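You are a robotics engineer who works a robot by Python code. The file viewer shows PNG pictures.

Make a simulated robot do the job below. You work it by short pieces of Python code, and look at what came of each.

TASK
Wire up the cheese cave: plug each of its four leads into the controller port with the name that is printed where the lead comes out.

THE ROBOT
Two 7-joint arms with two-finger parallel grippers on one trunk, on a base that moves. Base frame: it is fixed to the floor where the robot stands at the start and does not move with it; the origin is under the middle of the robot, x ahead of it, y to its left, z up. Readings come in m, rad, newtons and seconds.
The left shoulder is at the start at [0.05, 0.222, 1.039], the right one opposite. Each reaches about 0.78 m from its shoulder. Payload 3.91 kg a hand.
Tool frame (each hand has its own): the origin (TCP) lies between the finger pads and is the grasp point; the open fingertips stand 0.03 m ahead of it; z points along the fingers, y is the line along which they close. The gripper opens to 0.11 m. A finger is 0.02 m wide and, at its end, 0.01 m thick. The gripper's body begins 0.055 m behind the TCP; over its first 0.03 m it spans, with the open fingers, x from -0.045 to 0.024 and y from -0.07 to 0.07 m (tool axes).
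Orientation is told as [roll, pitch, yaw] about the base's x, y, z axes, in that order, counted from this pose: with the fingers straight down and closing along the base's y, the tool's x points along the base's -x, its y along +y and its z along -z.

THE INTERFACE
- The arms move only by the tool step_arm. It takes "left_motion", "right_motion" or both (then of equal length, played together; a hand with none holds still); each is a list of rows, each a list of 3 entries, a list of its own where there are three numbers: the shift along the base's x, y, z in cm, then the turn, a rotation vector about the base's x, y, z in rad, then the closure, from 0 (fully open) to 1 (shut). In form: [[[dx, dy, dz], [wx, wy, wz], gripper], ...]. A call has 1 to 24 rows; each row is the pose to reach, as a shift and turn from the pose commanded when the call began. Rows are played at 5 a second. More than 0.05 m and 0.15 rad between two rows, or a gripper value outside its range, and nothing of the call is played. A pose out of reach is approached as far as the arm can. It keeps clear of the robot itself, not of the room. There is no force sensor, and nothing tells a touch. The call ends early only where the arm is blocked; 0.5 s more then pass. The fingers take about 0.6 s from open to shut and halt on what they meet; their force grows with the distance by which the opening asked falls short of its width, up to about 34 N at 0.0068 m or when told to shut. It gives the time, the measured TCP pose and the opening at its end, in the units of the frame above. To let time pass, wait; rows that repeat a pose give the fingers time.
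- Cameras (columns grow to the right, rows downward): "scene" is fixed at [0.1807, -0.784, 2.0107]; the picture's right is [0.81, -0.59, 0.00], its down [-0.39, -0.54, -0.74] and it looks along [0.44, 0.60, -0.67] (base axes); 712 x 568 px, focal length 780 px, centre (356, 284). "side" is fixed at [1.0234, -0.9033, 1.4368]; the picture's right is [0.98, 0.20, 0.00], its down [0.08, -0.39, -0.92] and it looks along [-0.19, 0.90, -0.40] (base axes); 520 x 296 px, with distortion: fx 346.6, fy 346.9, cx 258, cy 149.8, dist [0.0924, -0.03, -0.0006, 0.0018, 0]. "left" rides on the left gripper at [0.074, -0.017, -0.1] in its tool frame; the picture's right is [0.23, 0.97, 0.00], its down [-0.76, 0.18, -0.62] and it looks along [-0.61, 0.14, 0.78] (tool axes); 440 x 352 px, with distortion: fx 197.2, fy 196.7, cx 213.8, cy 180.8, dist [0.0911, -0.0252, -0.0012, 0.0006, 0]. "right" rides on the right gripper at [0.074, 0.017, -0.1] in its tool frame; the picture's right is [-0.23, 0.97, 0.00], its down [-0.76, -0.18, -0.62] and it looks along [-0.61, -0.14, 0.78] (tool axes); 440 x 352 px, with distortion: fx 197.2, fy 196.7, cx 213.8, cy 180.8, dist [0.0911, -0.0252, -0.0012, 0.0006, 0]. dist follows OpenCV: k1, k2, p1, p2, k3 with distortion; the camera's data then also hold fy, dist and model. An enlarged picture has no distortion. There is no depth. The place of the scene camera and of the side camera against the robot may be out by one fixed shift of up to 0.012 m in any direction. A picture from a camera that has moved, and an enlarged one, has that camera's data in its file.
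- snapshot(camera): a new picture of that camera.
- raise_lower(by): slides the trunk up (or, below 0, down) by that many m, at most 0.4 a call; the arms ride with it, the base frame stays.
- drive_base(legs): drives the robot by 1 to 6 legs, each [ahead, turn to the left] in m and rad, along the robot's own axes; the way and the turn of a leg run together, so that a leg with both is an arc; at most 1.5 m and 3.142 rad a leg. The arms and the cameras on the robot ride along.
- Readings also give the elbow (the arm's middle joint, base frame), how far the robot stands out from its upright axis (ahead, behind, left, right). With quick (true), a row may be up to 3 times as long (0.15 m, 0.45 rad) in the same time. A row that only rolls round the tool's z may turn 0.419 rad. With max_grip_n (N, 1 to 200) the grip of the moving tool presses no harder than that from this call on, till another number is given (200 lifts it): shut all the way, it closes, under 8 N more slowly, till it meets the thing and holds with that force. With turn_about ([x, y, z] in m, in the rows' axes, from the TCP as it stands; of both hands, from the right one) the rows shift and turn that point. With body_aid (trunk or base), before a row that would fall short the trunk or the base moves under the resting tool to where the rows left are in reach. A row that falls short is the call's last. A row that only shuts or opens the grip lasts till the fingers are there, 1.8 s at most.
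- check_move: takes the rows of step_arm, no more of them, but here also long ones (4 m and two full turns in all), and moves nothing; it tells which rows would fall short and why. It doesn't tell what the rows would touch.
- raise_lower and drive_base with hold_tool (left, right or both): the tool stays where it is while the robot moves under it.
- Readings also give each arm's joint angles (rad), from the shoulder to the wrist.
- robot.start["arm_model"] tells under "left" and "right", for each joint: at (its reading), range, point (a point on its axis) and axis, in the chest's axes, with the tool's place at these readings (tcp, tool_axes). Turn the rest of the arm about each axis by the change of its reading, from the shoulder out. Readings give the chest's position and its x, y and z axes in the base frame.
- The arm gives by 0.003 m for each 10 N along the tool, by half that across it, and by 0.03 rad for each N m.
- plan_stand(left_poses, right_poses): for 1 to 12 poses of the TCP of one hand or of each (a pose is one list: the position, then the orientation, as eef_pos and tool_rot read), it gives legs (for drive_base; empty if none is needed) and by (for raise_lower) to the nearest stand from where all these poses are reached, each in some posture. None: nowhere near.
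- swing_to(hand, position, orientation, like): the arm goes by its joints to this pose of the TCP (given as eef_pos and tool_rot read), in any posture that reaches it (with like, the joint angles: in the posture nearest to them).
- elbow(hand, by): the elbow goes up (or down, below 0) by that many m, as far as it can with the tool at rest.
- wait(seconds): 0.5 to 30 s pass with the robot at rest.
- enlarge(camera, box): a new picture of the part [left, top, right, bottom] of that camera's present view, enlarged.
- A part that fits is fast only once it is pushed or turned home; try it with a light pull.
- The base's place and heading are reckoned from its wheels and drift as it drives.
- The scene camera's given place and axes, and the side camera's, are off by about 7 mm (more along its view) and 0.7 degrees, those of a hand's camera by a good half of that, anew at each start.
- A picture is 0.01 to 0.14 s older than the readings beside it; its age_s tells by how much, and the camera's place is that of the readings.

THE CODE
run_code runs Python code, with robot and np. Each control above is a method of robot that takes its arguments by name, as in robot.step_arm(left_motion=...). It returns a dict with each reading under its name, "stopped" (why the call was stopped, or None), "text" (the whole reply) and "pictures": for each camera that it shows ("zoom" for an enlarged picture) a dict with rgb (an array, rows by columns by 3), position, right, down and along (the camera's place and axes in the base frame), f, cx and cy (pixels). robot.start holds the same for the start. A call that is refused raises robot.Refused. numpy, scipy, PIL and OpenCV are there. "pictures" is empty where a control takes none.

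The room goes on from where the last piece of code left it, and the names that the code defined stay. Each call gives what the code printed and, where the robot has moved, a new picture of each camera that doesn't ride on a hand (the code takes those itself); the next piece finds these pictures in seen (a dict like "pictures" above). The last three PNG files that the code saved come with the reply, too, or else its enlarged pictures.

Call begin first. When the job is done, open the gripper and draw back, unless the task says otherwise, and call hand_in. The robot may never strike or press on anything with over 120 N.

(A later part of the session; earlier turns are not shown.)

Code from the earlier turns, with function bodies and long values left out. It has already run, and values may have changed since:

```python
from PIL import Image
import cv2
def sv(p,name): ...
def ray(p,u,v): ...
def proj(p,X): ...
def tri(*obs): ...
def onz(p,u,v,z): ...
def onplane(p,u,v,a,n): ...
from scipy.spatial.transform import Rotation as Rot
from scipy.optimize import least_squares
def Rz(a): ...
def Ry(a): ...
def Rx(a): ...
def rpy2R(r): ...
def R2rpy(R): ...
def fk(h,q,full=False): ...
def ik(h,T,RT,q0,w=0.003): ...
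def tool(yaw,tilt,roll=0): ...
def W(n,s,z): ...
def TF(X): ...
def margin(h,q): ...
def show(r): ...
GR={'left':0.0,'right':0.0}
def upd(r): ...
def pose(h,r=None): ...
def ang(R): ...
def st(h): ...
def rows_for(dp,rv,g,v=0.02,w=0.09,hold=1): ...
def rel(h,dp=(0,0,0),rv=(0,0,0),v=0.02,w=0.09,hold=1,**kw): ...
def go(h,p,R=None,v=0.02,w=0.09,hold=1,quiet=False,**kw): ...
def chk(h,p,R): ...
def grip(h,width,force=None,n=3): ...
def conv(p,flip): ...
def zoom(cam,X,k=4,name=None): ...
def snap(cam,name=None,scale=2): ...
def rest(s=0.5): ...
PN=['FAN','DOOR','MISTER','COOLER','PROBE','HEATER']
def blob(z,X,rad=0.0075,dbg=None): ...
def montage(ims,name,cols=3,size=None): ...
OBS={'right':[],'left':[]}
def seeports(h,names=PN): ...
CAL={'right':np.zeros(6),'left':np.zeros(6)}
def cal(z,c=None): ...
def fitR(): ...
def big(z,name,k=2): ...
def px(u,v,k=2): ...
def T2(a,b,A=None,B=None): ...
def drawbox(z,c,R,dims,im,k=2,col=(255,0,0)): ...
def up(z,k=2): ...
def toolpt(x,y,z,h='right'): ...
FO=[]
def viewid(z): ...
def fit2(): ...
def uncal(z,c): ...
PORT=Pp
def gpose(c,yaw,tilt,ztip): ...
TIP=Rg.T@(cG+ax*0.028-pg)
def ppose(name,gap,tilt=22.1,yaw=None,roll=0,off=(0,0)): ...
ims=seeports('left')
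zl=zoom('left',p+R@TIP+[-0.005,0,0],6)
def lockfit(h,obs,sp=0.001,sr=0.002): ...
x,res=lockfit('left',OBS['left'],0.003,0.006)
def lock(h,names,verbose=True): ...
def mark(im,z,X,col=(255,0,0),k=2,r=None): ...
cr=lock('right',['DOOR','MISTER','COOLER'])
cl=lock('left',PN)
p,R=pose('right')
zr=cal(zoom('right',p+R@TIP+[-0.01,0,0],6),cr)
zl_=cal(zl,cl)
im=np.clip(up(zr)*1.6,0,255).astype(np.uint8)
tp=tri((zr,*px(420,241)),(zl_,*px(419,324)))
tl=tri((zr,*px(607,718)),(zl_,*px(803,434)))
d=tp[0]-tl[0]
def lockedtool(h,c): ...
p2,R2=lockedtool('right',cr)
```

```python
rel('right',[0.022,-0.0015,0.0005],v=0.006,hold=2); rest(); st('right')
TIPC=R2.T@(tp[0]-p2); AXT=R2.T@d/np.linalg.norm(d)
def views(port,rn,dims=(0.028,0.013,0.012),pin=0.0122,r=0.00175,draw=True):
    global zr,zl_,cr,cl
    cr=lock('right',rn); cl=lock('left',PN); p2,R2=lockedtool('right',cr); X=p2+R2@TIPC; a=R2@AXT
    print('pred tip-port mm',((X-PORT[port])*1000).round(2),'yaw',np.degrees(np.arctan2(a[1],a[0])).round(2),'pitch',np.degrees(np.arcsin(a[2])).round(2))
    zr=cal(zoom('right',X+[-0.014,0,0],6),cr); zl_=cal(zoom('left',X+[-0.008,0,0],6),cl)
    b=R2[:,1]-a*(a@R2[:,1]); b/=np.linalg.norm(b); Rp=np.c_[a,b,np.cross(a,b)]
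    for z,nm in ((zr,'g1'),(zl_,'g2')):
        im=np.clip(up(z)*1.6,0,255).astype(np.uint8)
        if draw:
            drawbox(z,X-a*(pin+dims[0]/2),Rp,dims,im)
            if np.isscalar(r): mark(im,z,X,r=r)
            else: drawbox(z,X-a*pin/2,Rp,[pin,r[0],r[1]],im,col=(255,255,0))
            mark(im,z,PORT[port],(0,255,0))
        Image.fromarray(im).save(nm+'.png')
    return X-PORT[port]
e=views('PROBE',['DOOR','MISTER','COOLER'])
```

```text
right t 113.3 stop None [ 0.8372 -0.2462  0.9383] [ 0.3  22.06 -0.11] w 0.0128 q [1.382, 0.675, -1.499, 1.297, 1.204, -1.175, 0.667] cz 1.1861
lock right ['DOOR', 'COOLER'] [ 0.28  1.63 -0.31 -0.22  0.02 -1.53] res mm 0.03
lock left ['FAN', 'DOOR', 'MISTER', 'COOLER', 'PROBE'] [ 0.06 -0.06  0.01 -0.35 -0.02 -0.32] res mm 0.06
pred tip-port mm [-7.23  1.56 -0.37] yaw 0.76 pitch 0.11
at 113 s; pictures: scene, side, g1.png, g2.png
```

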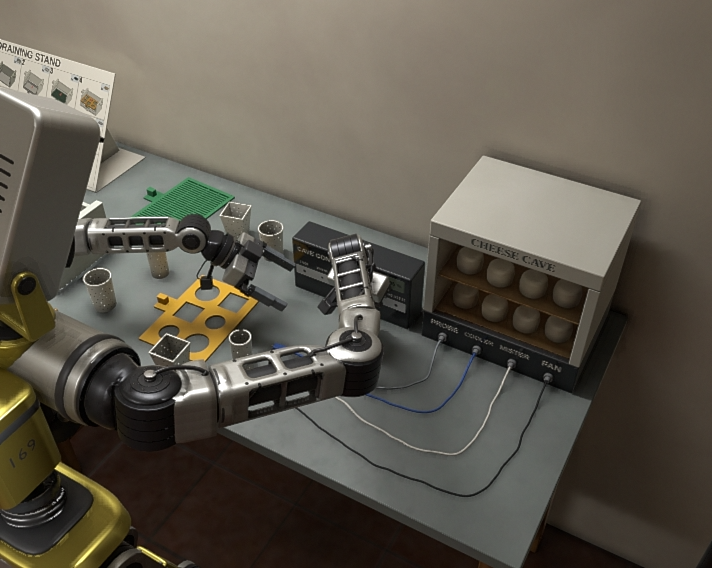

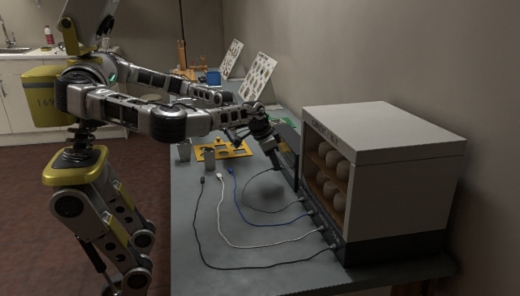

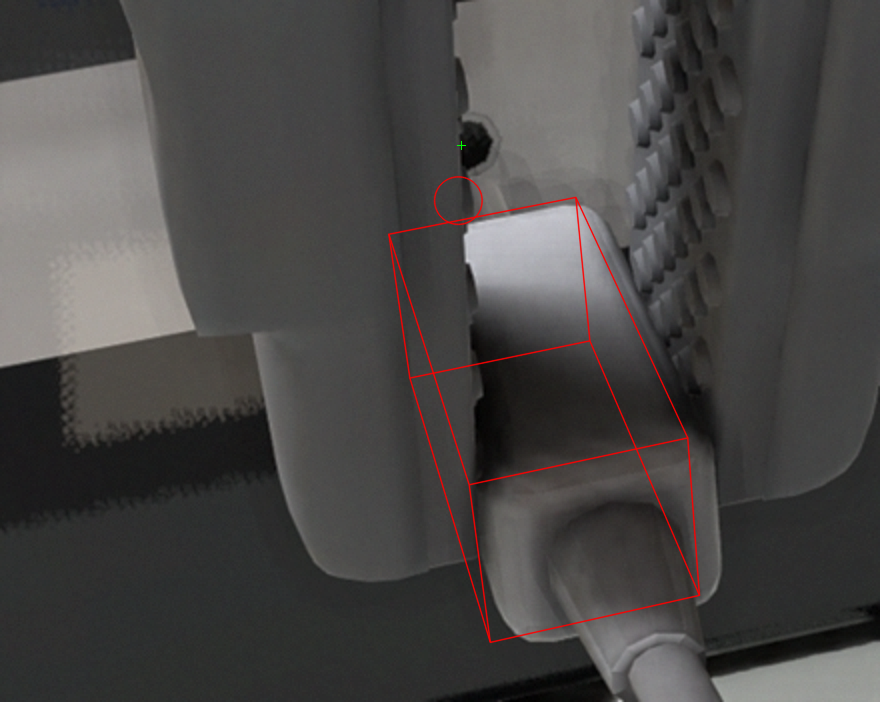

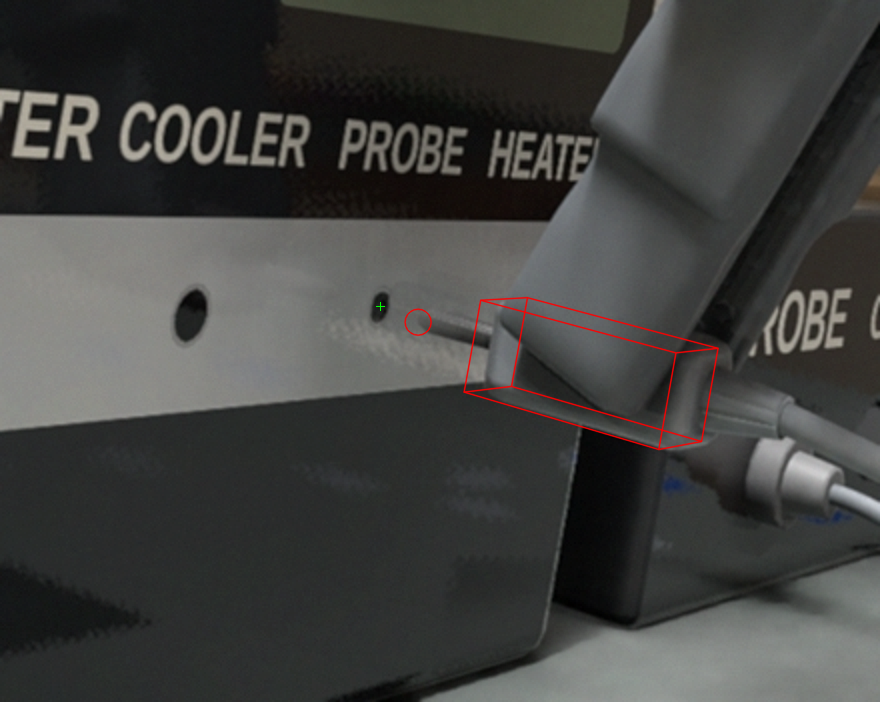

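```python
seenv=set()
for n,z,uv,A in OBS['right']:
    if viewid(z) in seenv: continue
    seenv.add(viewid(z)); p,R=z['tool']; print(R.T@(z['position']-p),R.T@z['along'],R.T@z['right'],z['f'],z['rgb'].shape if 'rgb' in z else '')
for i in range(3):
    z=snap('right'); p,R=z['tool']; print(z['position'],R.T@(z['position']-p),R.T@z['along'],R.T@z['right']); rest(); st('right')
print(TIPC,cr,CAL['right'])
```

```text
[ 0.0721  0.0162 -0.1008] [-0.6071 -0.1403  0.7822] [ 0.2253 -0.9743  0.0001] 977.8 
[ 0.0738  0.0173 -0.1011] [-0.606  -0.1399  0.7831] [ 0.2256 -0.9742  0.0004] 988.8 
[ 0.0723  0.0163 -0.0996] [-0.6077 -0.1415  0.7815] [ 0.2278 -0.9737  0.0008] 1014.9 
[ 0.0729  0.0172 -0.1021] [-0.6058 -0.1412  0.783 ] [ 0.2269 -0.9739  0.    ] 976.8 
[ 0.073   0.0178 -0.0998] [-0.6065 -0.1411  0.7825] [ 0.227  -0.9739  0.0003] 1011.4 
[ 0.0725  0.0177 -0.0993] [-0.6072 -0.1392  0.7823] [ 0.2258 -0.9742  0.0019] 983.3 
[ 0.0726  0.017  -0.1007] [-0.6055 -0.1424  0.783 ] [ 0.2267 -0.9739 -0.0017] 989.9 
[ 0.0728  0.0168 -0.101 ] [-0.6077 -0.1413  0.7815] [ 0.2256 -0.9743 -0.0009] 993.2 
[ 0.0731  0.0194 -0.1015] [-0.6068 -0.1398  0.7825] [ 0.2257 -0.9742  0.001 ] 1012.6 
[ 0.072   0.0171 -0.1031] [-0.6075 -0.1435  0.7812] [ 0.2288 -0.9734 -0.0008] 974.6 
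[ 0.7314 -0.2302  1.0044] [ 0.0731  0.0165 -0.101 ] [-0.6069 -0.1425  0.7819] [ 0.2289 -0.9734  0.0002]
right t 113.8 stop None [ 0.8371 -0.2463  0.9383] [ 0.3  22.06 -0.11] w 0.0128 q [1.382, 0.675, -1.499, 1.297, 1.204, -1.175, 0.667] cz 1.1861
[ 0.7315 -0.2303  1.0044] [ 0.073   0.0164 -0.1009] [-0.6068 -0.1427  0.782 ] [ 0.229  -0.9734  0.    ]
right t 114.3 stop None [ 0.8372 -0.2464  0.9383] [ 0.3  22.06 -0.11] w 0.0128 q [1.382, 0.675, -1.499, 1.297, 1.204, -1.175, 0.667] cz 1.1861
[ 0.7315 -0.2303  1.0045] [ 0.073   0.0165 -0.1011] [-0.6068 -0.1428  0.7819] [ 0.229  -0.9734 -0.    ]
right t 114.8 stop None [ 0.8371 -0.2463  0.9383] [ 0.3  22.06 -0.11] w 0.0128 q [1.382, 0.675, -1.499, 1.297, 1.204, -1.175, 0.667] cz 1.1861
[-0.0271  0.0012  0.0399] [ 0.0019  0.0037  0.0018 -0.0038 -0.0006  0.0012] [ 0.0017  0.0021  0.0021 -0.0036 -0.0006  0.0027]
at 115 s; pictures: scene, side
```

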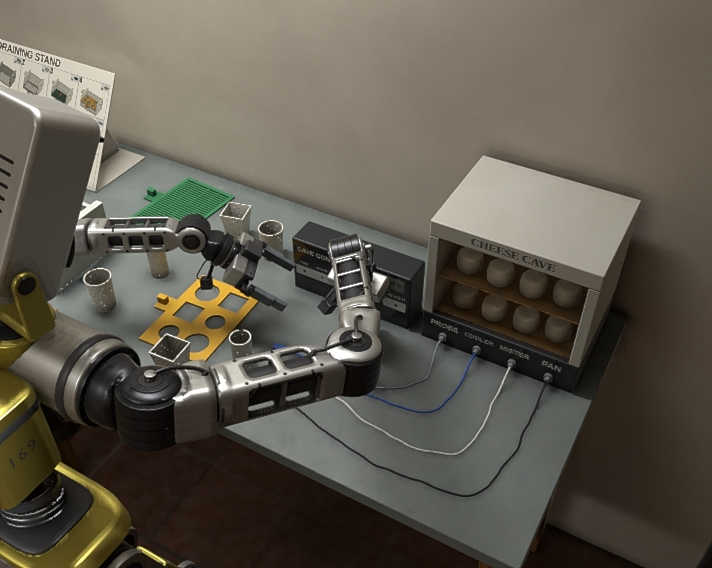

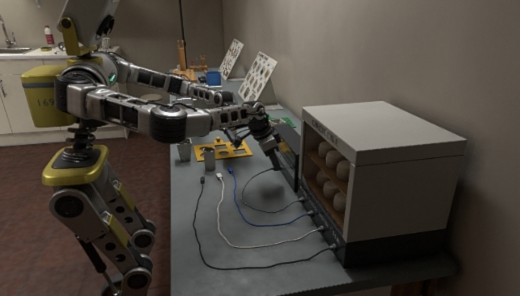

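```python
def mount(h):
    sg=1 if h=='right' else -1
    al=np.array([-0.607,-0.1412*sg,0.7821]); al/=np.linalg.norm(al); rt=np.array([0.227*sg,-0.9739,0]); rt-=al*(rt@al); rt/=np.linalg.norm(rt)
    return np.array([0.0735,0.017*sg,-0.1003]),np.c_[rt,np.cross(al,rt),al]
def camtool(z):
    c,M=mount(z['cam']); A=np.c_[z['right'],z['down'],z['along']]; R=Rot.from_matrix(A@M.T).as_matrix(); return z['position']-R@c,R
for h in OBS:
    for o in OBS[h]: o[1]['tool']=camtool(o[1])
for z,_,_ in FO: z['tool']=camtool(z)
_snap=snap
def snap(cam,name=None,scale=2):
    p=_snap(cam,name,scale)
    if cam in GR: p['tool']=camtool(p)
    return p
_zoom=zoom
def zoom(cam,X,k=4,name=None):
    z=_zoom(cam,X,k,name)
    if cam in GR: z['tool']=camtool(z)
    return z
def viewid(z): return tuple(np.round(z['tool'][0]/0.01))
print(len({viewid(o[1]) for o in OBS['right']}))
s,Pp,no=fit2(); print(s.x[:14]); print(Pp); print(s.fun[:2*no].std(),s.fun[2*no:2*no+8])
print(snap('left')['tool'],pose('left'))
```

```text
10
[ 0.0016  0.0019  0.002  -0.0036 -0.0006  0.0031  0.884  -0.1795  0.9122
  0.0023  0.0436  0.008   0.0294  0.0009]
{'FAN': array([ 0.8837, -0.0705,  0.9122]), 'DOOR': array([ 0.8838, -0.1141,  0.9122]), 'MISTER': array([ 0.8839, -0.1577,  0.9122]), 'COOLER': array([ 0.884 , -0.2013,  0.9122]), 'PROBE': array([ 0.8841, -0.2448,  0.9122]), 'HEATER': array([ 0.8842, -0.2884,  0.9122])}
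0.2265513833584188 [ 0.0506 -0.3305  0.1246 -0.4463  0.0927  0.7441 -0.148   0.0723]
(array([ 0.7806, -0.0703,  0.9621]), array([[-0.2429,  0.905 ,  0.3492],
       [ 0.5238,  0.4253, -0.7381],
       [-0.8165,  0.0036, -0.5773]])) (array([ 0.7821, -0.0706,  0.9612]), array([[-0.2422,  0.9057,  0.3478],
       [ 0.5244,  0.4238, -0.7385],
       [-0.8163,  0.0035, -0.5776]]))
at 115 s; pictures: none, as the robot has not moved
```

```python
CAL['right']=s.x[:6].copy(); PORT=Pp
def lockedtool(h,c):
    z=snap(h); p,R=z['tool']; x=c-CAL[h]; cam=mount(h)[0]+CAL[h][:3]
    R2=R@Rot.from_rotvec(x[3:]).as_matrix()
    return p+R@(cam+x[:3])-R2@cam,R2
e=views('PROBE',['DOOR','MISTER','COOLER'],draw=False)
```

```text
lock right ['DOOR', 'COOLER'] [ 0.33  1.71 -0.21 -0.02  0.1  -1.85] res mm 0.03
lock left ['FAN', 'DOOR', 'MISTER', 'COOLER', 'PROBE'] [-0.14 -0.17  0.1  -0.31  0.06 -0.16] res mm 0.06
pred tip-port mm [-7.01  0.94  0.33] yaw 0.65 pitch 0.11
at 115 s; pictures: g1.png, g2.png
```

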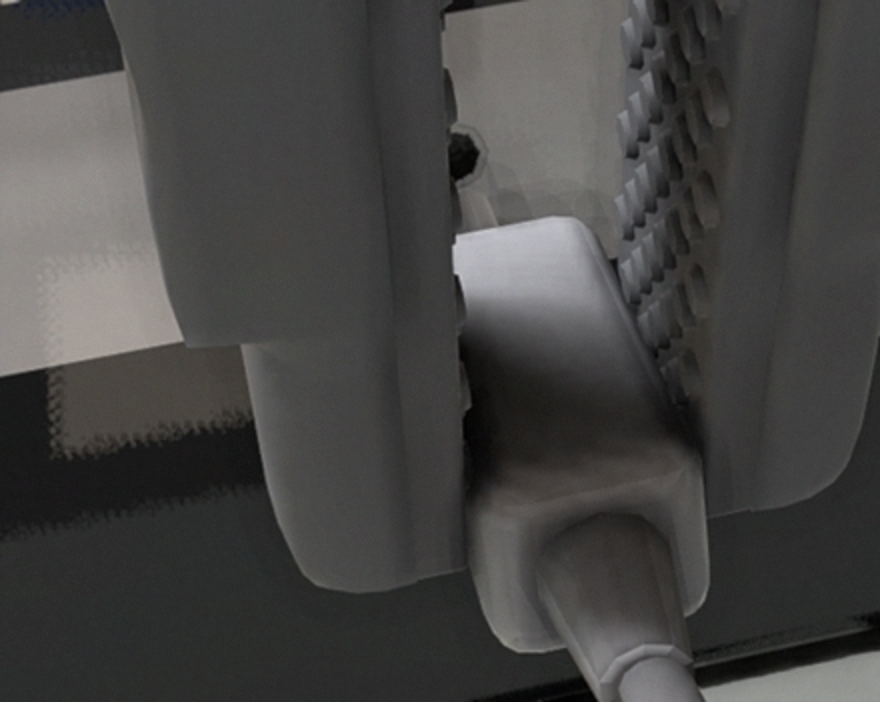

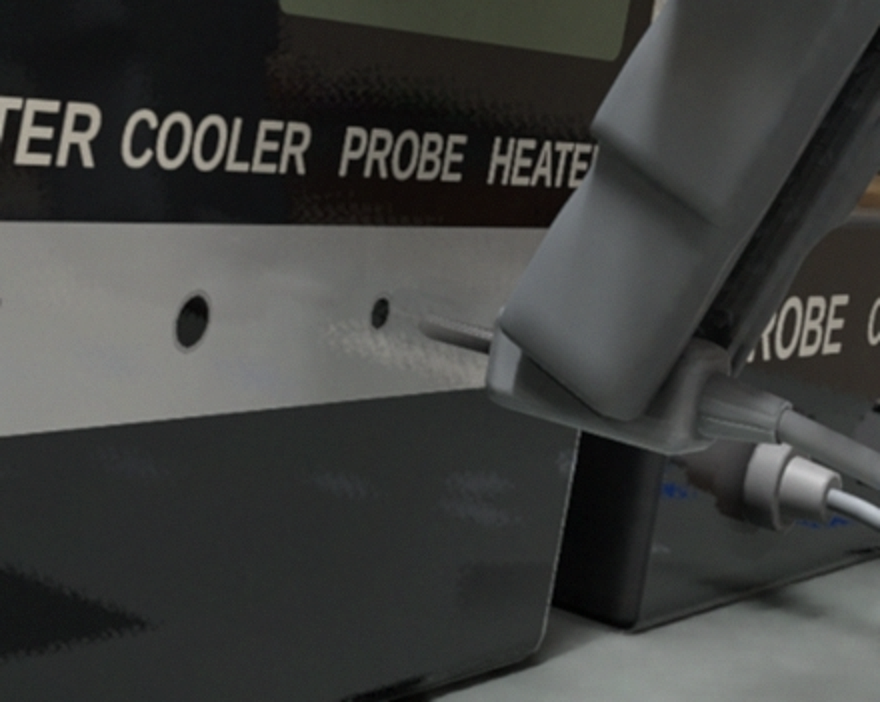

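```python
def meas(a,b,c,d_,port):
    global TIPC,AXT
    tp=tri((zr,*px(*a)),(zl_,*px(*b))); tl=tri((zr,*px(*c)),(zl_,*px(*d_))); d=tp[0]-tl[0]
    p2,R2=lockedtool('right',cr); TIPC=R2.T@(tp[0]-p2); AXT=R2.T@d/np.linalg.norm(d)
    print('tip-port mm',((tp[0]-PORT[port])*1000).round(2),'miss',tp[1],tl[1],'len',np.linalg.norm(d).round(4),'yaw',np.degrees(np.arctan2(d[1],d[0])).round(2),'pitch',np.degrees(np.arcsin(d[2]/np.linalg.norm(d))).round(2),'TIPC',TIPC,'AXT',AXT)
meas((463,214),(429,326),(650,691),(781,423),'PROBE')
print((proj(zr,PORT['PROBE'])+.5)*2-.5,(proj(zl_,PORT['PROBE'])+.5)*2-.5)
```

```text
tip-port mm [-8.28  0.4  -0.03] miss [0.0001, 0.0001] [0.0003, 0.0003] len 0.0515 yaw 0.77 pitch 0.08 TIPC [-0.0258  0.0007  0.0397] AXT [-0.9272  0.0087  0.3744]
[447.7253 156.6228] [380.1253 312.3051]
at 115 s; pictures: none, as the robot has not moved
```

```python
rel('right',[0.0055,-0.0004,0.0],v=0.002,hold=2); rest(); st('right')
e=views('PROBE',['DOOR','MISTER','COOLER'])
```

```text
right t 116.4 stop None [ 0.8433 -0.2459  0.9384] [ 0.3  22.06 -0.11] w 0.0128 q [1.382, 0.656, -1.496, 1.26, 1.21, -1.171, 0.648] cz 1.1861
lock right ['DOOR', 'COOLER'] [ 0.27  1.01 -0.16 -0.78  0.08 -0.18] res mm 0.01
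lock left ['FAN', 'DOOR', 'MISTER', 'COOLER', 'PROBE'] [-0.09 -0.1   0.1  -0.06 -0.23 -0.17] res mm 0.07
pred tip-port mm [-2.43  0.7  -0.41] yaw 0.83 pitch 0.14
at 116 s; pictures: scene, side, g1.png, g2.png
```

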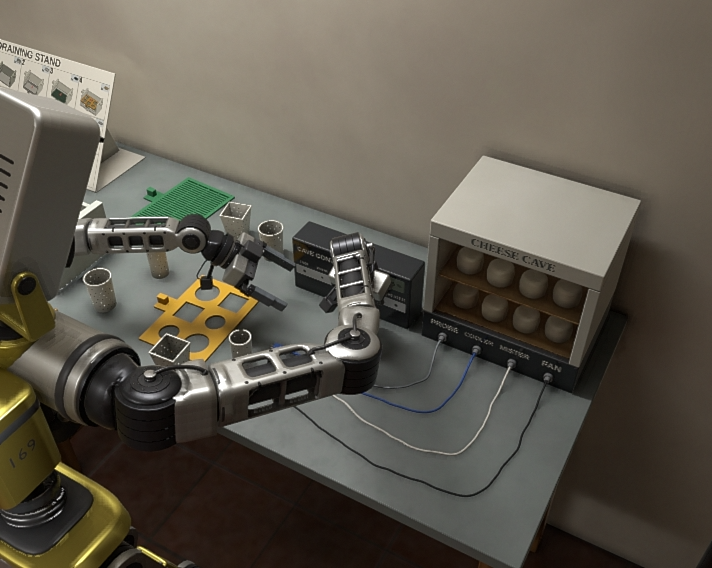

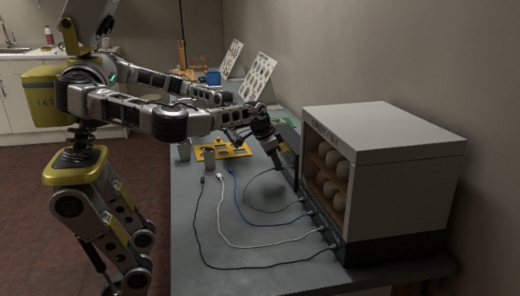

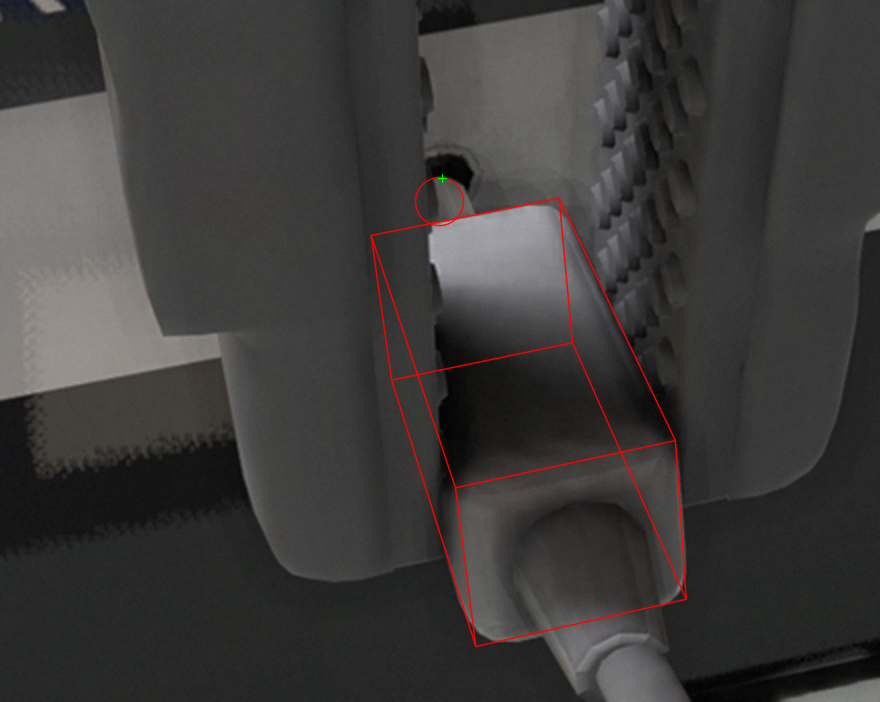

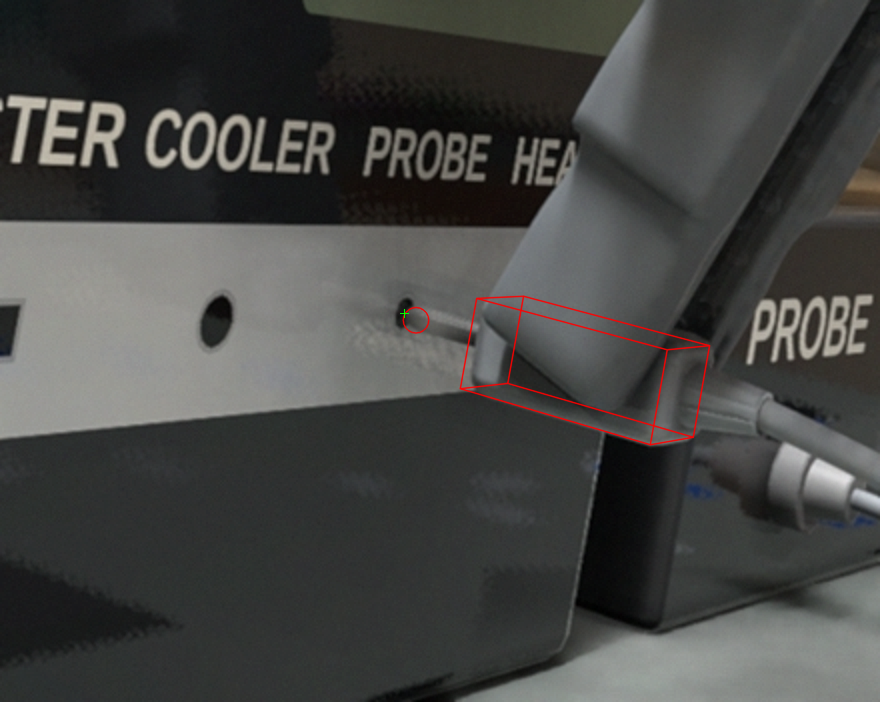

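```python
rel('right',[0.0,-0.0007,0.0004],hold=2); rest(); e=views('PROBE',['DOOR','MISTER','COOLER'])
rel('right',[0.005,0,0],v=0.001,hold=2); rest(); st('right')
e=views('PROBE',['DOOR','MISTER','COOLER'])
```

```text
lock right ['DOOR', 'COOLER'] [ 0.88 -0.01 -0.93 -0.45  0.1  -0.47] res mm 0.02
lock left ['FAN', 'DOOR', 'MISTER', 'COOLER', 'PROBE'] [-0.19 -0.31  0.17 -0.97  0.19 -0.56] res mm 0.14
pred tip-port mm [-2.93 -0.7   0.7 ] yaw 0.75 pitch 0.18
right t 119.6 stop None [ 0.8476 -0.2467  0.938 ] [ 0.46 22.    0.  ] w 0.0128 q [1.382, 0.646, -1.492, 1.234, 1.218, -1.169, 0.627] cz 1.1861
lock right ['COOLER'] [-0.01  2.03 -0.27 -0.82 -0.11 -0.57] res mm 0.01
lock left ['FAN', 'DOOR', 'MISTER', 'COOLER', 'PROBE'] [-0.17 -0.57  0.46 -1.51 -1.45 -2.28] res mm 1.71
pred tip-port mm [ 1.8   0.39 -0.6 ] yaw 0.93 pitch 0.14
at 120 s; pictures: scene, side, g1.png, g2.png
```

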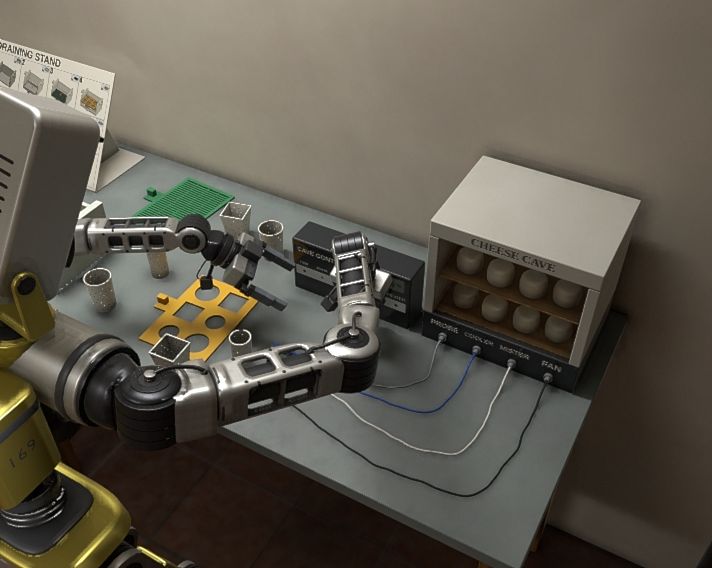

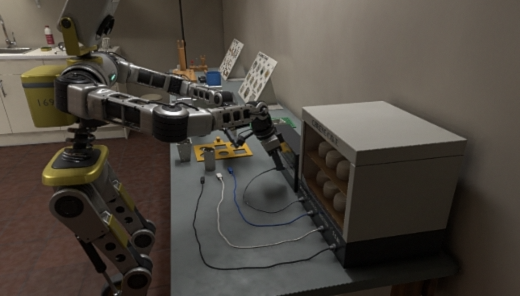

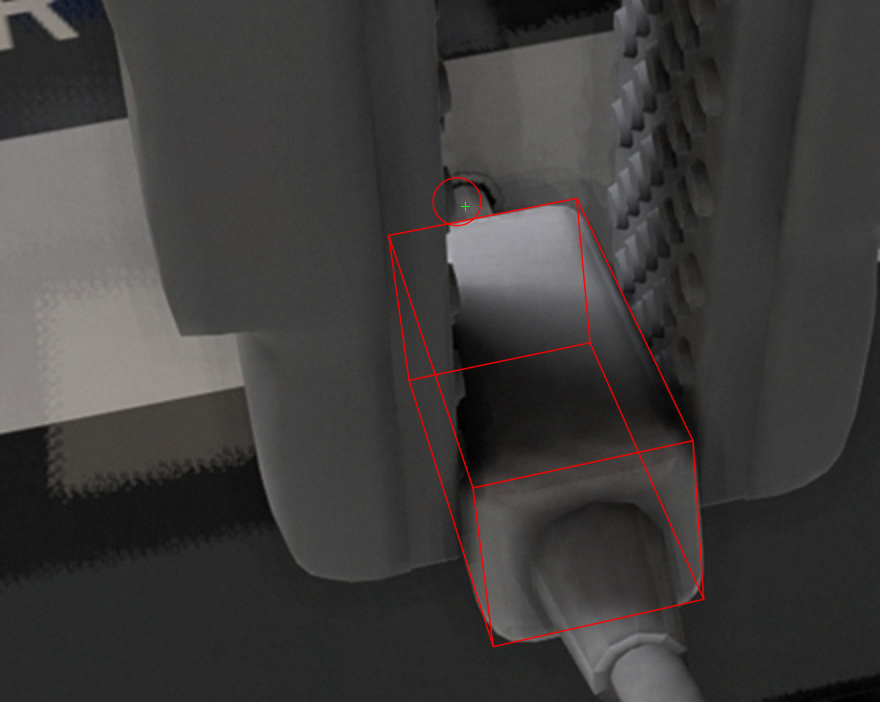

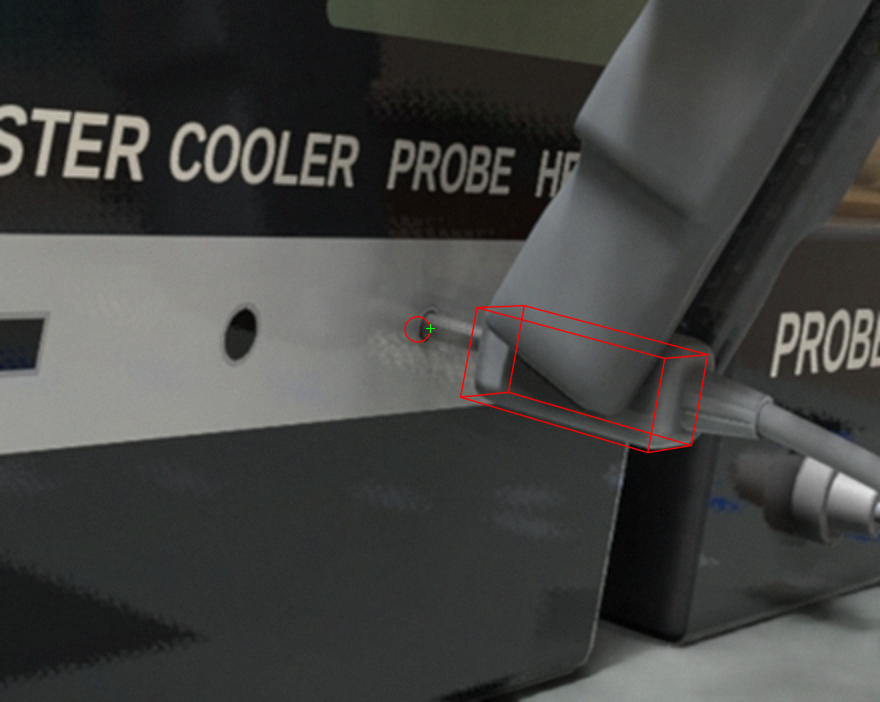

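```python
for i in range(4):
    rel('right',[0.0026,0,0],v=0.001,hold=2); st('right')
rest(); PN_=PN; PN=[n for n in PN_ if n not in('PROBE','HEATER')]
e=views('PROBE',['DOOR','MISTER','COOLER'],draw=False)
```

```text
right t 120.7 stop None [ 0.8487 -0.2467  0.9395] [ 0.55 21.89 -0.05] w 0.0128 q [1.382, 0.639, -1.489, 1.22, 1.223, -1.169, 0.616] cz 1.1861
right t 121.8 stop None [ 0.8532 -0.2457  0.939 ] [ 0.43 21.89 -0.05] w 0.0128 q [1.382, 0.628, -1.487, 1.199, 1.225, -1.169, 0.607] cz 1.1861
right t 122.9 stop None [ 0.853  -0.2457  0.9396] [ 0.4  21.72  0.  ] w 0.0128 q [1.384, 0.62, -1.485, 1.182, 1.229, -1.173, 0.599] cz 1.1861
right t 124.0 stop None [ 0.854  -0.2467  0.9395] [ 0.59 21.43  0.05] w 0.0128 q [1.384, 0.611, -1.484, 1.164, 1.234, -1.176, 0.588] cz 1.1866
lock right ['DOOR', 'COOLER'] [ 0.67  0.23 -0.14 -0.08  0.29 -0.59] res mm 0.01
lock left ['FAN', 'DOOR', 'MISTER', 'COOLER'] [-0.55 -0.14  0.58 -0.11  0.91  0.59] res mm 0.05
pred tip-port mm [ 8.27  0.37 -0.31] yaw 0.98 pitch -0.59
at 125 s; pictures: scene, side, g1.png, g2.png
```

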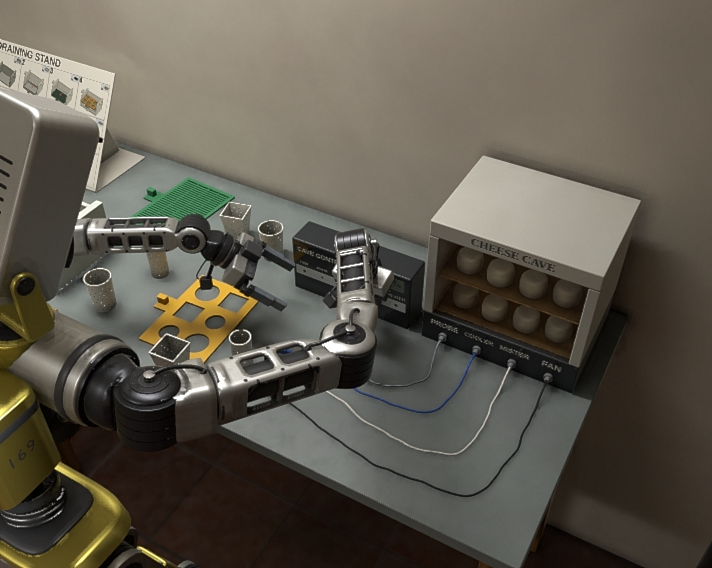

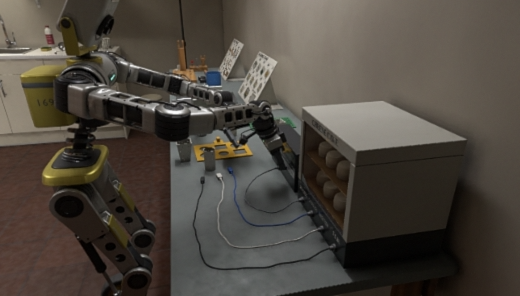

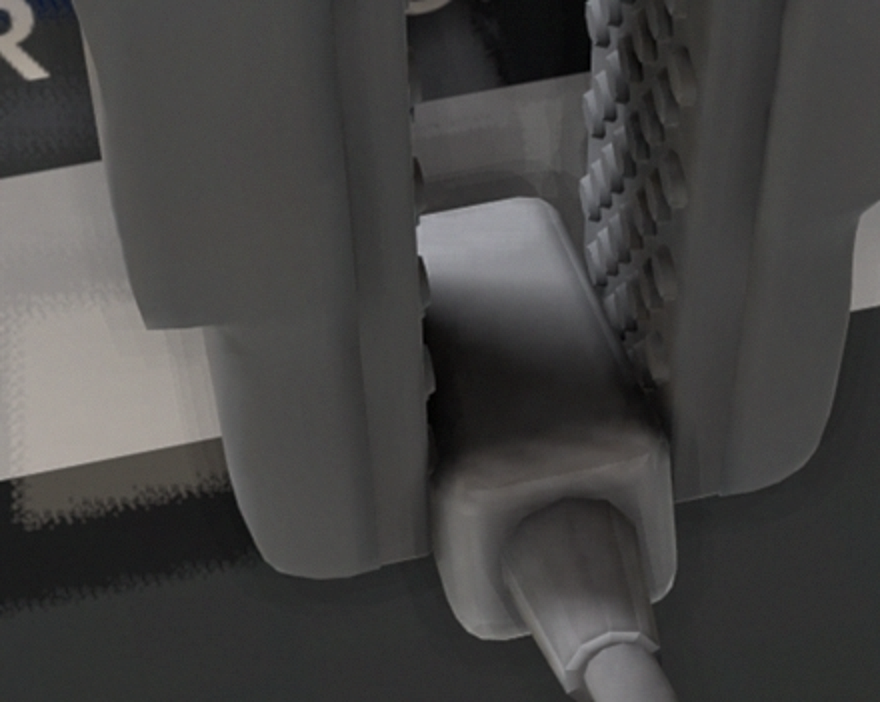

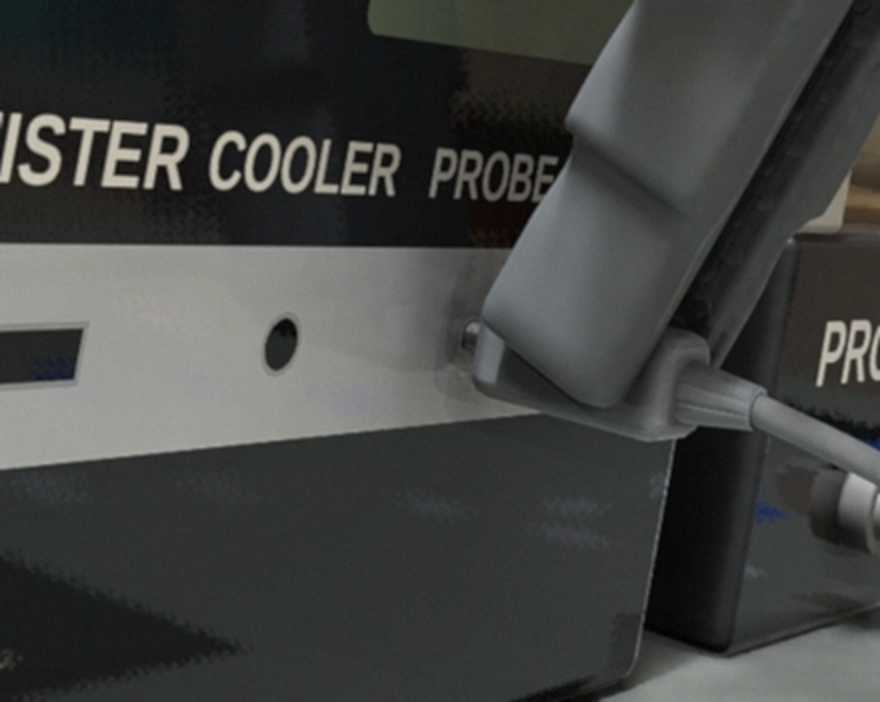

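```python
def depth(port,rn):
    cr=lock('right',rn,False); p2,R2=lockedtool('right',cr); X=p2+R2@TIPC; a=R2@AXT
    print('   tip-port mm',((X-PORT[port])*1000).round(2),'pitch',np.degrees(np.arcsin(a[2])).round(2),'yaw',np.degrees(np.arctan2(a[1],a[0])).round(2)); return X-PORT[port]
for i in range(2):
    rel('right',[0.0015,0,0],v=0.001,hold=2); rest(); st('right'); depth('PROBE',['DOOR','MISTER','COOLER'])
e=views('PROBE',['DOOR','MISTER','COOLER'],draw=False)
```

```text
right t 125.9 stop None [ 0.8559 -0.2468  0.9392] [ 0.65 21.49  0.05] w 0.0128 q [1.405, 0.607, -1.518, 1.155, 1.258, -1.157, 0.586] cz 1.1862
   tip-port mm [10.44  0.39 -0.41] pitch -0.53 yaw 1.13
right t 127.3 stop None [ 0.8581 -0.2464  0.9374] [ 0.43 21.43 -0.05] w 0.0128 q [1.405, 0.6, -1.518, 1.143, 1.262, -1.159, 0.581] cz 1.1862
   tip-port mm [11.72  0.41 -0.31] pitch -0.61 yaw 0.99
lock right ['DOOR', 'COOLER'] [ 0.9   0.08  0.15  0.13  0.5  -0.61] res mm 0.01
lock left ['FAN', 'DOOR', 'MISTER', 'COOLER'] [-0.52 -0.12  0.59 -0.14  1.01  0.6 ] res mm 0.05
pred tip-port mm [11.72  0.41 -0.31] yaw 0.99 pitch -0.61
at 127 s; pictures: scene, side, g1.png, g2.png
```

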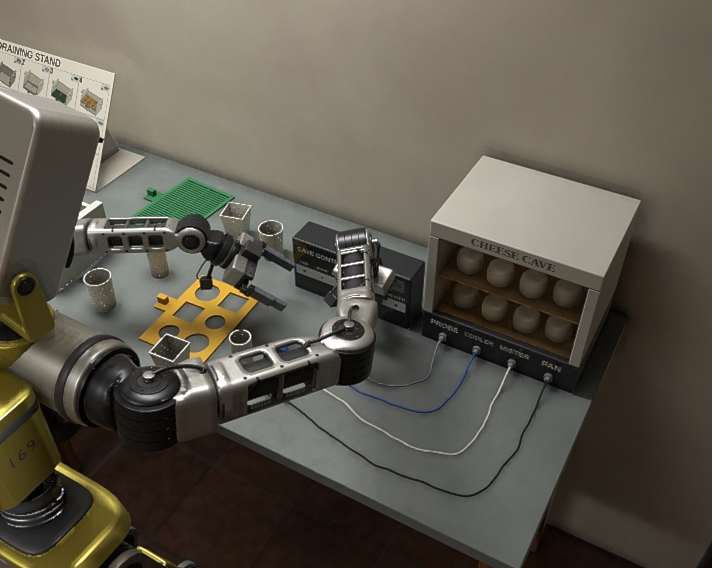

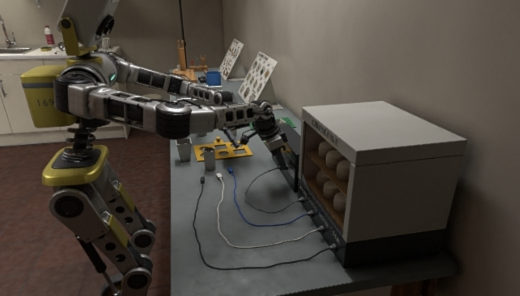

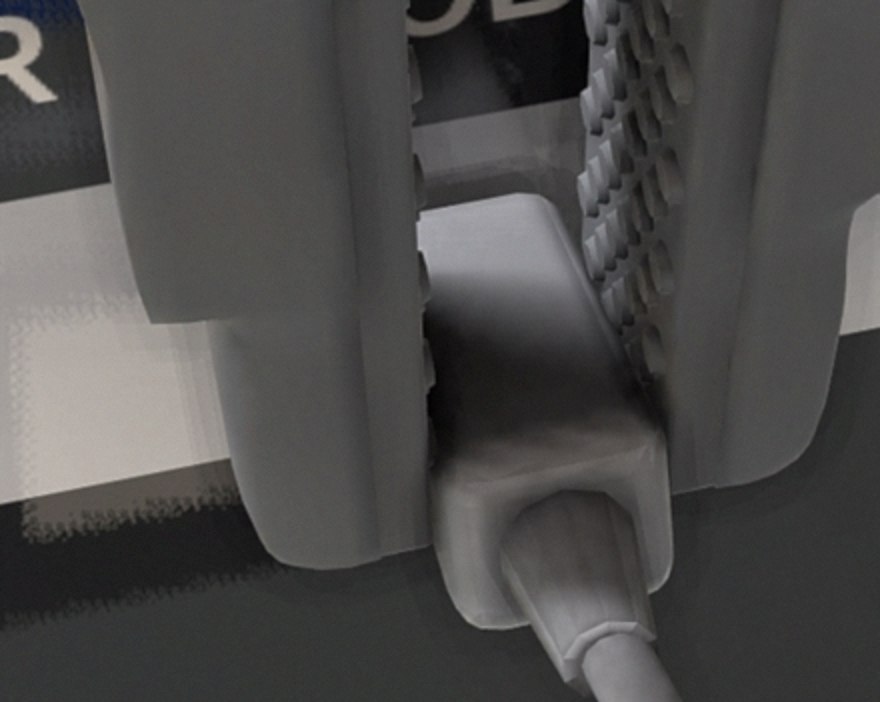

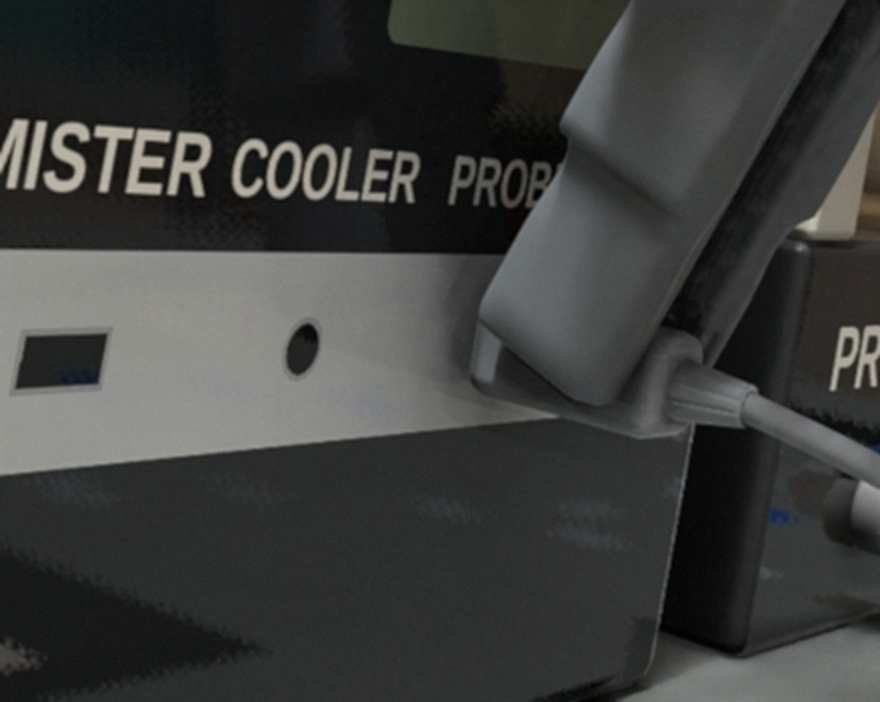

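```python
for i in range(2):
    rel('right',[0.0013,0,0],v=0.001,hold=2); rest(); st('right'); depth('PROBE',['DOOR','MISTER','COOLER'])
e=views('PROBE',['DOOR','MISTER','COOLER'],draw=False)
```

```text
right t 128.7 stop None [ 0.8587 -0.2481  0.9382] [ 0.53 21.54  0.05] w 0.0128 q [1.403, 0.599, -1.517, 1.14, 1.262, -1.157, 0.578] cz 1.1862
   tip-port mm [13.63  0.62 -1.14] pitch -0.53 yaw 1.05
right t 130.1 stop None [ 0.8588 -0.248   0.9383] [ 0.55 21.26  0.11] w 0.0128 q [1.403, 0.595, -1.515, 1.131, 1.265, -1.159, 0.572] cz 1.1862
   tip-port mm [12.52  0.4  -0.43] pitch -0.77 yaw 1.0
lock right ['DOOR', 'COOLER'] [ 0.6   0.21 -0.53  0.14  0.13 -1.21] res mm 0.03
lock left ['FAN', 'DOOR', 'MISTER', 'COOLER'] [-0.51 -0.09  0.67 -0.22  0.88  0.44] res mm 0.06
pred tip-port mm [12.52  0.39 -0.42] yaw 1.0 pitch -0.77
at 130 s; pictures: scene, side, g1.png, g2.png
```

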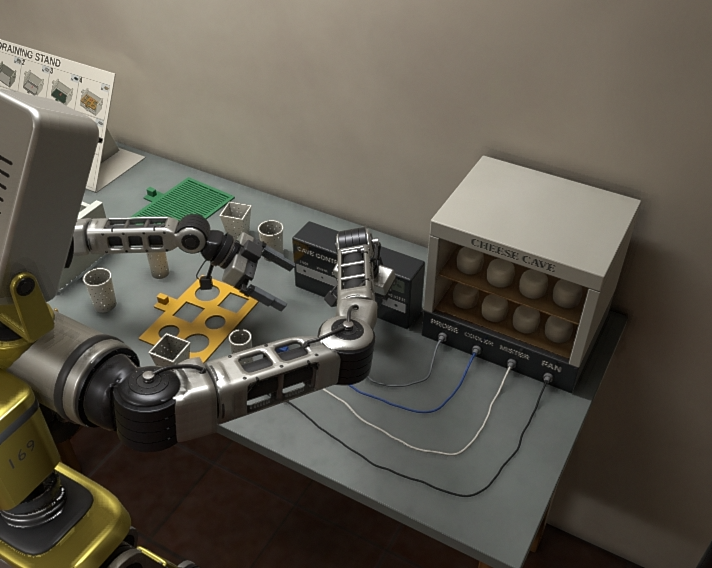

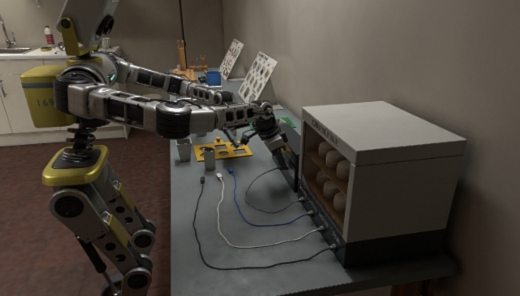

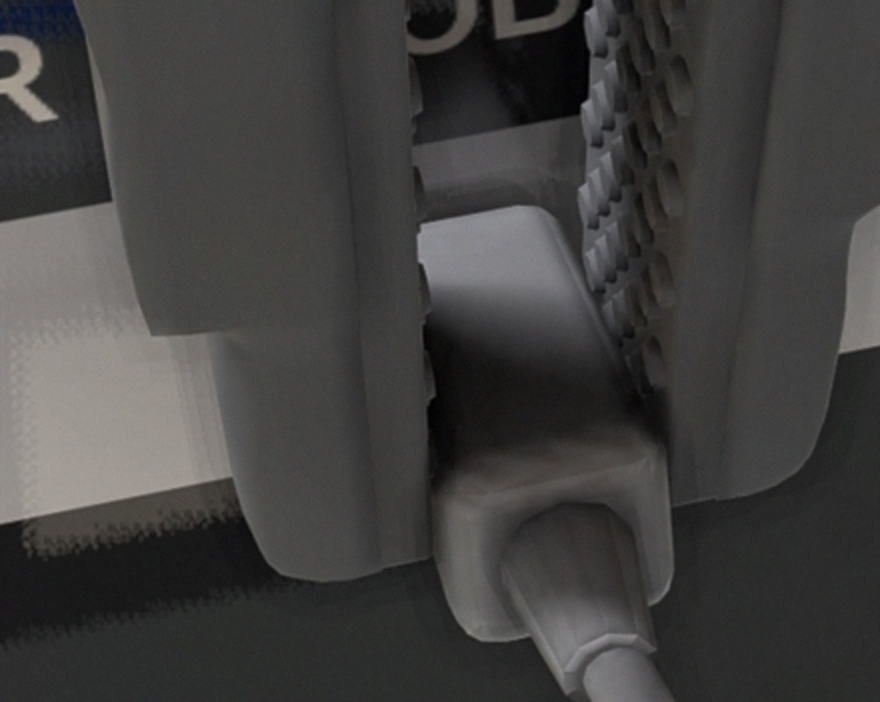

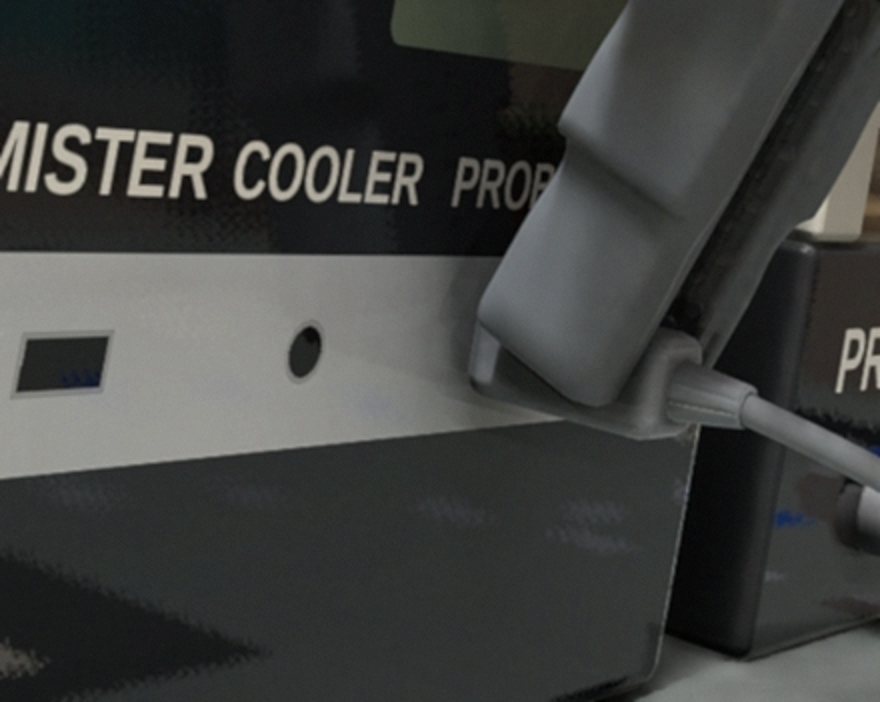

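```python
def lbox(X):
    p=cal(snap('left')); return tuple(proj(p,X))
def lgray(uv):
    z=zoom('left',uv,6); return z,cv2.GaussianBlur(cv2.resize(z['rgb'].astype(np.float32).mean(2),None,fx=4,fy=4,interpolation=cv2.INTER_CUBIC),(0,0),3)
class Track:
    def __init__(s,port,ref,back=0.036):
        s.uv=lbox(PORT[port]+[-0.005,0,0] if PORT[ref][1]>PORT[port][1] else PORT[port]+[-0.015,0,0]); z,s.g=lgray(s.uv); zc=cal(z,cl)
        s.pts=[proj(zc,PORT[port]+[-back,0,0])*4,proj(zc,PORT[ref])*4]; s.J=(proj(zc,PORT[port]+[-back+0.001,0,0])-proj(zc,PORT[port]+[-back,0,0]))*4
    def __call__(s):
        z,g=lgray(s.uv); sh=[]
        for p in s.pts:
            u,v=np.round(p).astype(int); T=s.g[v-60:v+60,u-70:u+70]; u0=max(0,u-200); v0=max(0,v-150)
            m=cv2.matchTemplate(g[v0:v+150,u0:u+200],T,cv2.TM_CCOEFF_NORMED); j,i=np.unravel_index(m.argmax(),m.shape); sh.append(np.array([u0+i-(u-70),v0+j-(v-60)]))
        d=(sh[0]-sh[1])@s.J/(s.J@s.J); print('   plug advance mm',round(d,2),sh,'tilt',ang(pose('right')[1]).round(2)); return d
tr=Track('PROBE','COOLER')
rel('right',[0.0015,0,0],v=0.001,hold=2); rest(); tr()
rel('right',[-0.005,0,0],v=0.002,hold=2); rest(); tr()
rel('right',[-0.0015,0,0],v=0.002,hold=2); rest(); tr()
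```

```text
plug advance mm -0.03 [array([-2,  1]), array([-3,  3])] tilt [ 0.48 21.08  0.05]
   plug advance mm -0.07 [array([11, -3]), array([ 12, -10])] tilt [ 0.53 21.72  0.05]
   plug advance mm -0.12 [array([12, -2]), array([ 13, -12])] tilt [ 0.46 22.    0.  ]
at 134 s; pictures: scene, side, 656_zoom.png, 660_zoom.png, 664_zoom.png
```

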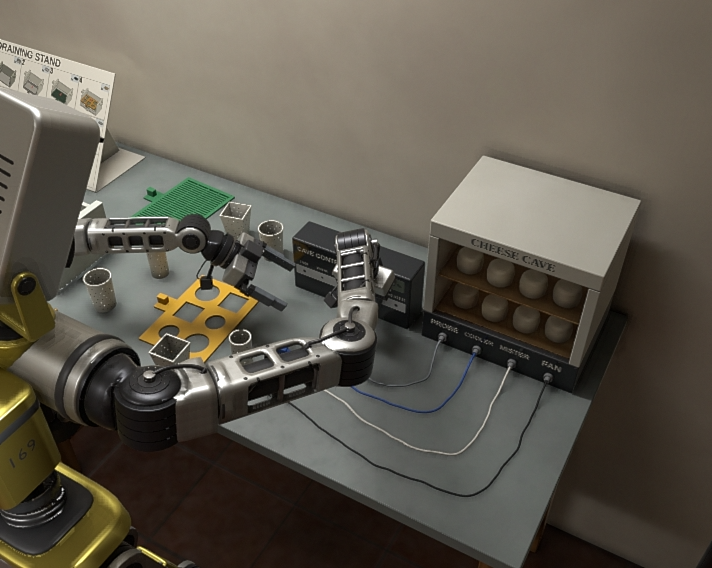

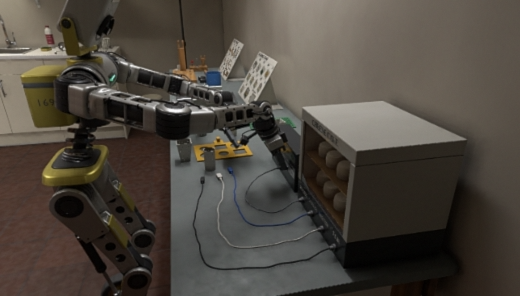

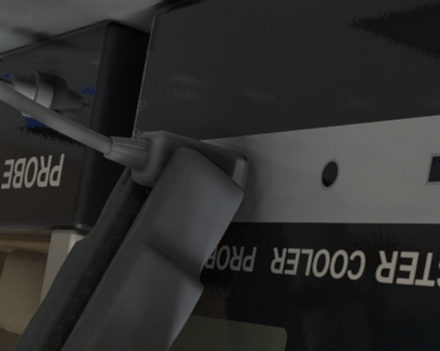

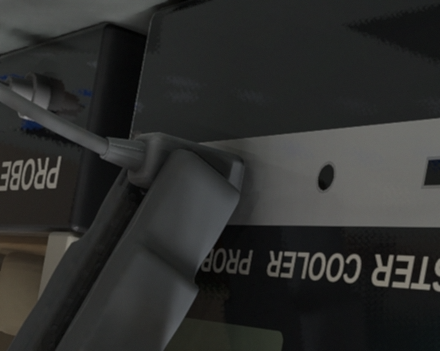

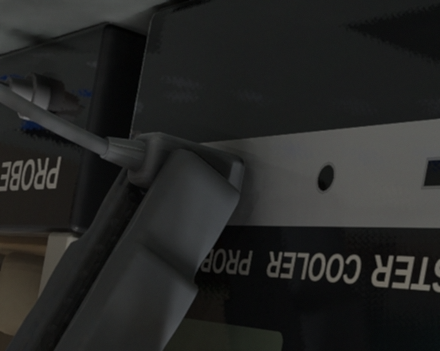

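```python
rel('right',[-0.0012,0,0],v=0.002,hold=2); rest(); tr()
rel('right',[0.006,0,0],v=0.002,hold=2); rest(); tr()
rel('right',[-0.004,0,0],v=0.002,hold=2); rest(); tr()
grip('right',0.03,n=4); rest(); tr()
p,R=pose('right'); rel('right',-R[:,2]*0.03+[0,0,0.015],v=0.01); rest(); st('right')
z=zoom('left',PORT['PROBE']+[-0.015,0,0],6); im=np.clip(up(z)*1.6,0,255).astype(np.uint8); Image.fromarray(im).save('g2.png'); a=snap('right','a')
```

```text
plug advance mm -0.11 [array([14, -1]), array([ 16, -14])] tilt [ 0.38 22.17 -0.05]
   plug advance mm 0.07 [array([ 4, -3]), array([ 5, -3])] tilt [ 0.5  21.37  0.11]
   plug advance mm -0.11 [array([12, -4]), array([ 12, -10])] tilt [ 0.53 21.66  0.05]
right width 0.0296 None
   plug advance mm -0.12 [array([12, -4]), array([ 13, -14])] tilt [ 0.03 22.06  0.21]
right t 142.5 stop None [ 0.8494 -0.2483  0.9817] [-0.18 22.12  0.27] w 0.0296 q [1.461, 0.658, -1.477, 1.251, 1.262, -1.246, 0.621] cz 1.1848
at 142 s; pictures: scene, side, g2.png, a.png
```

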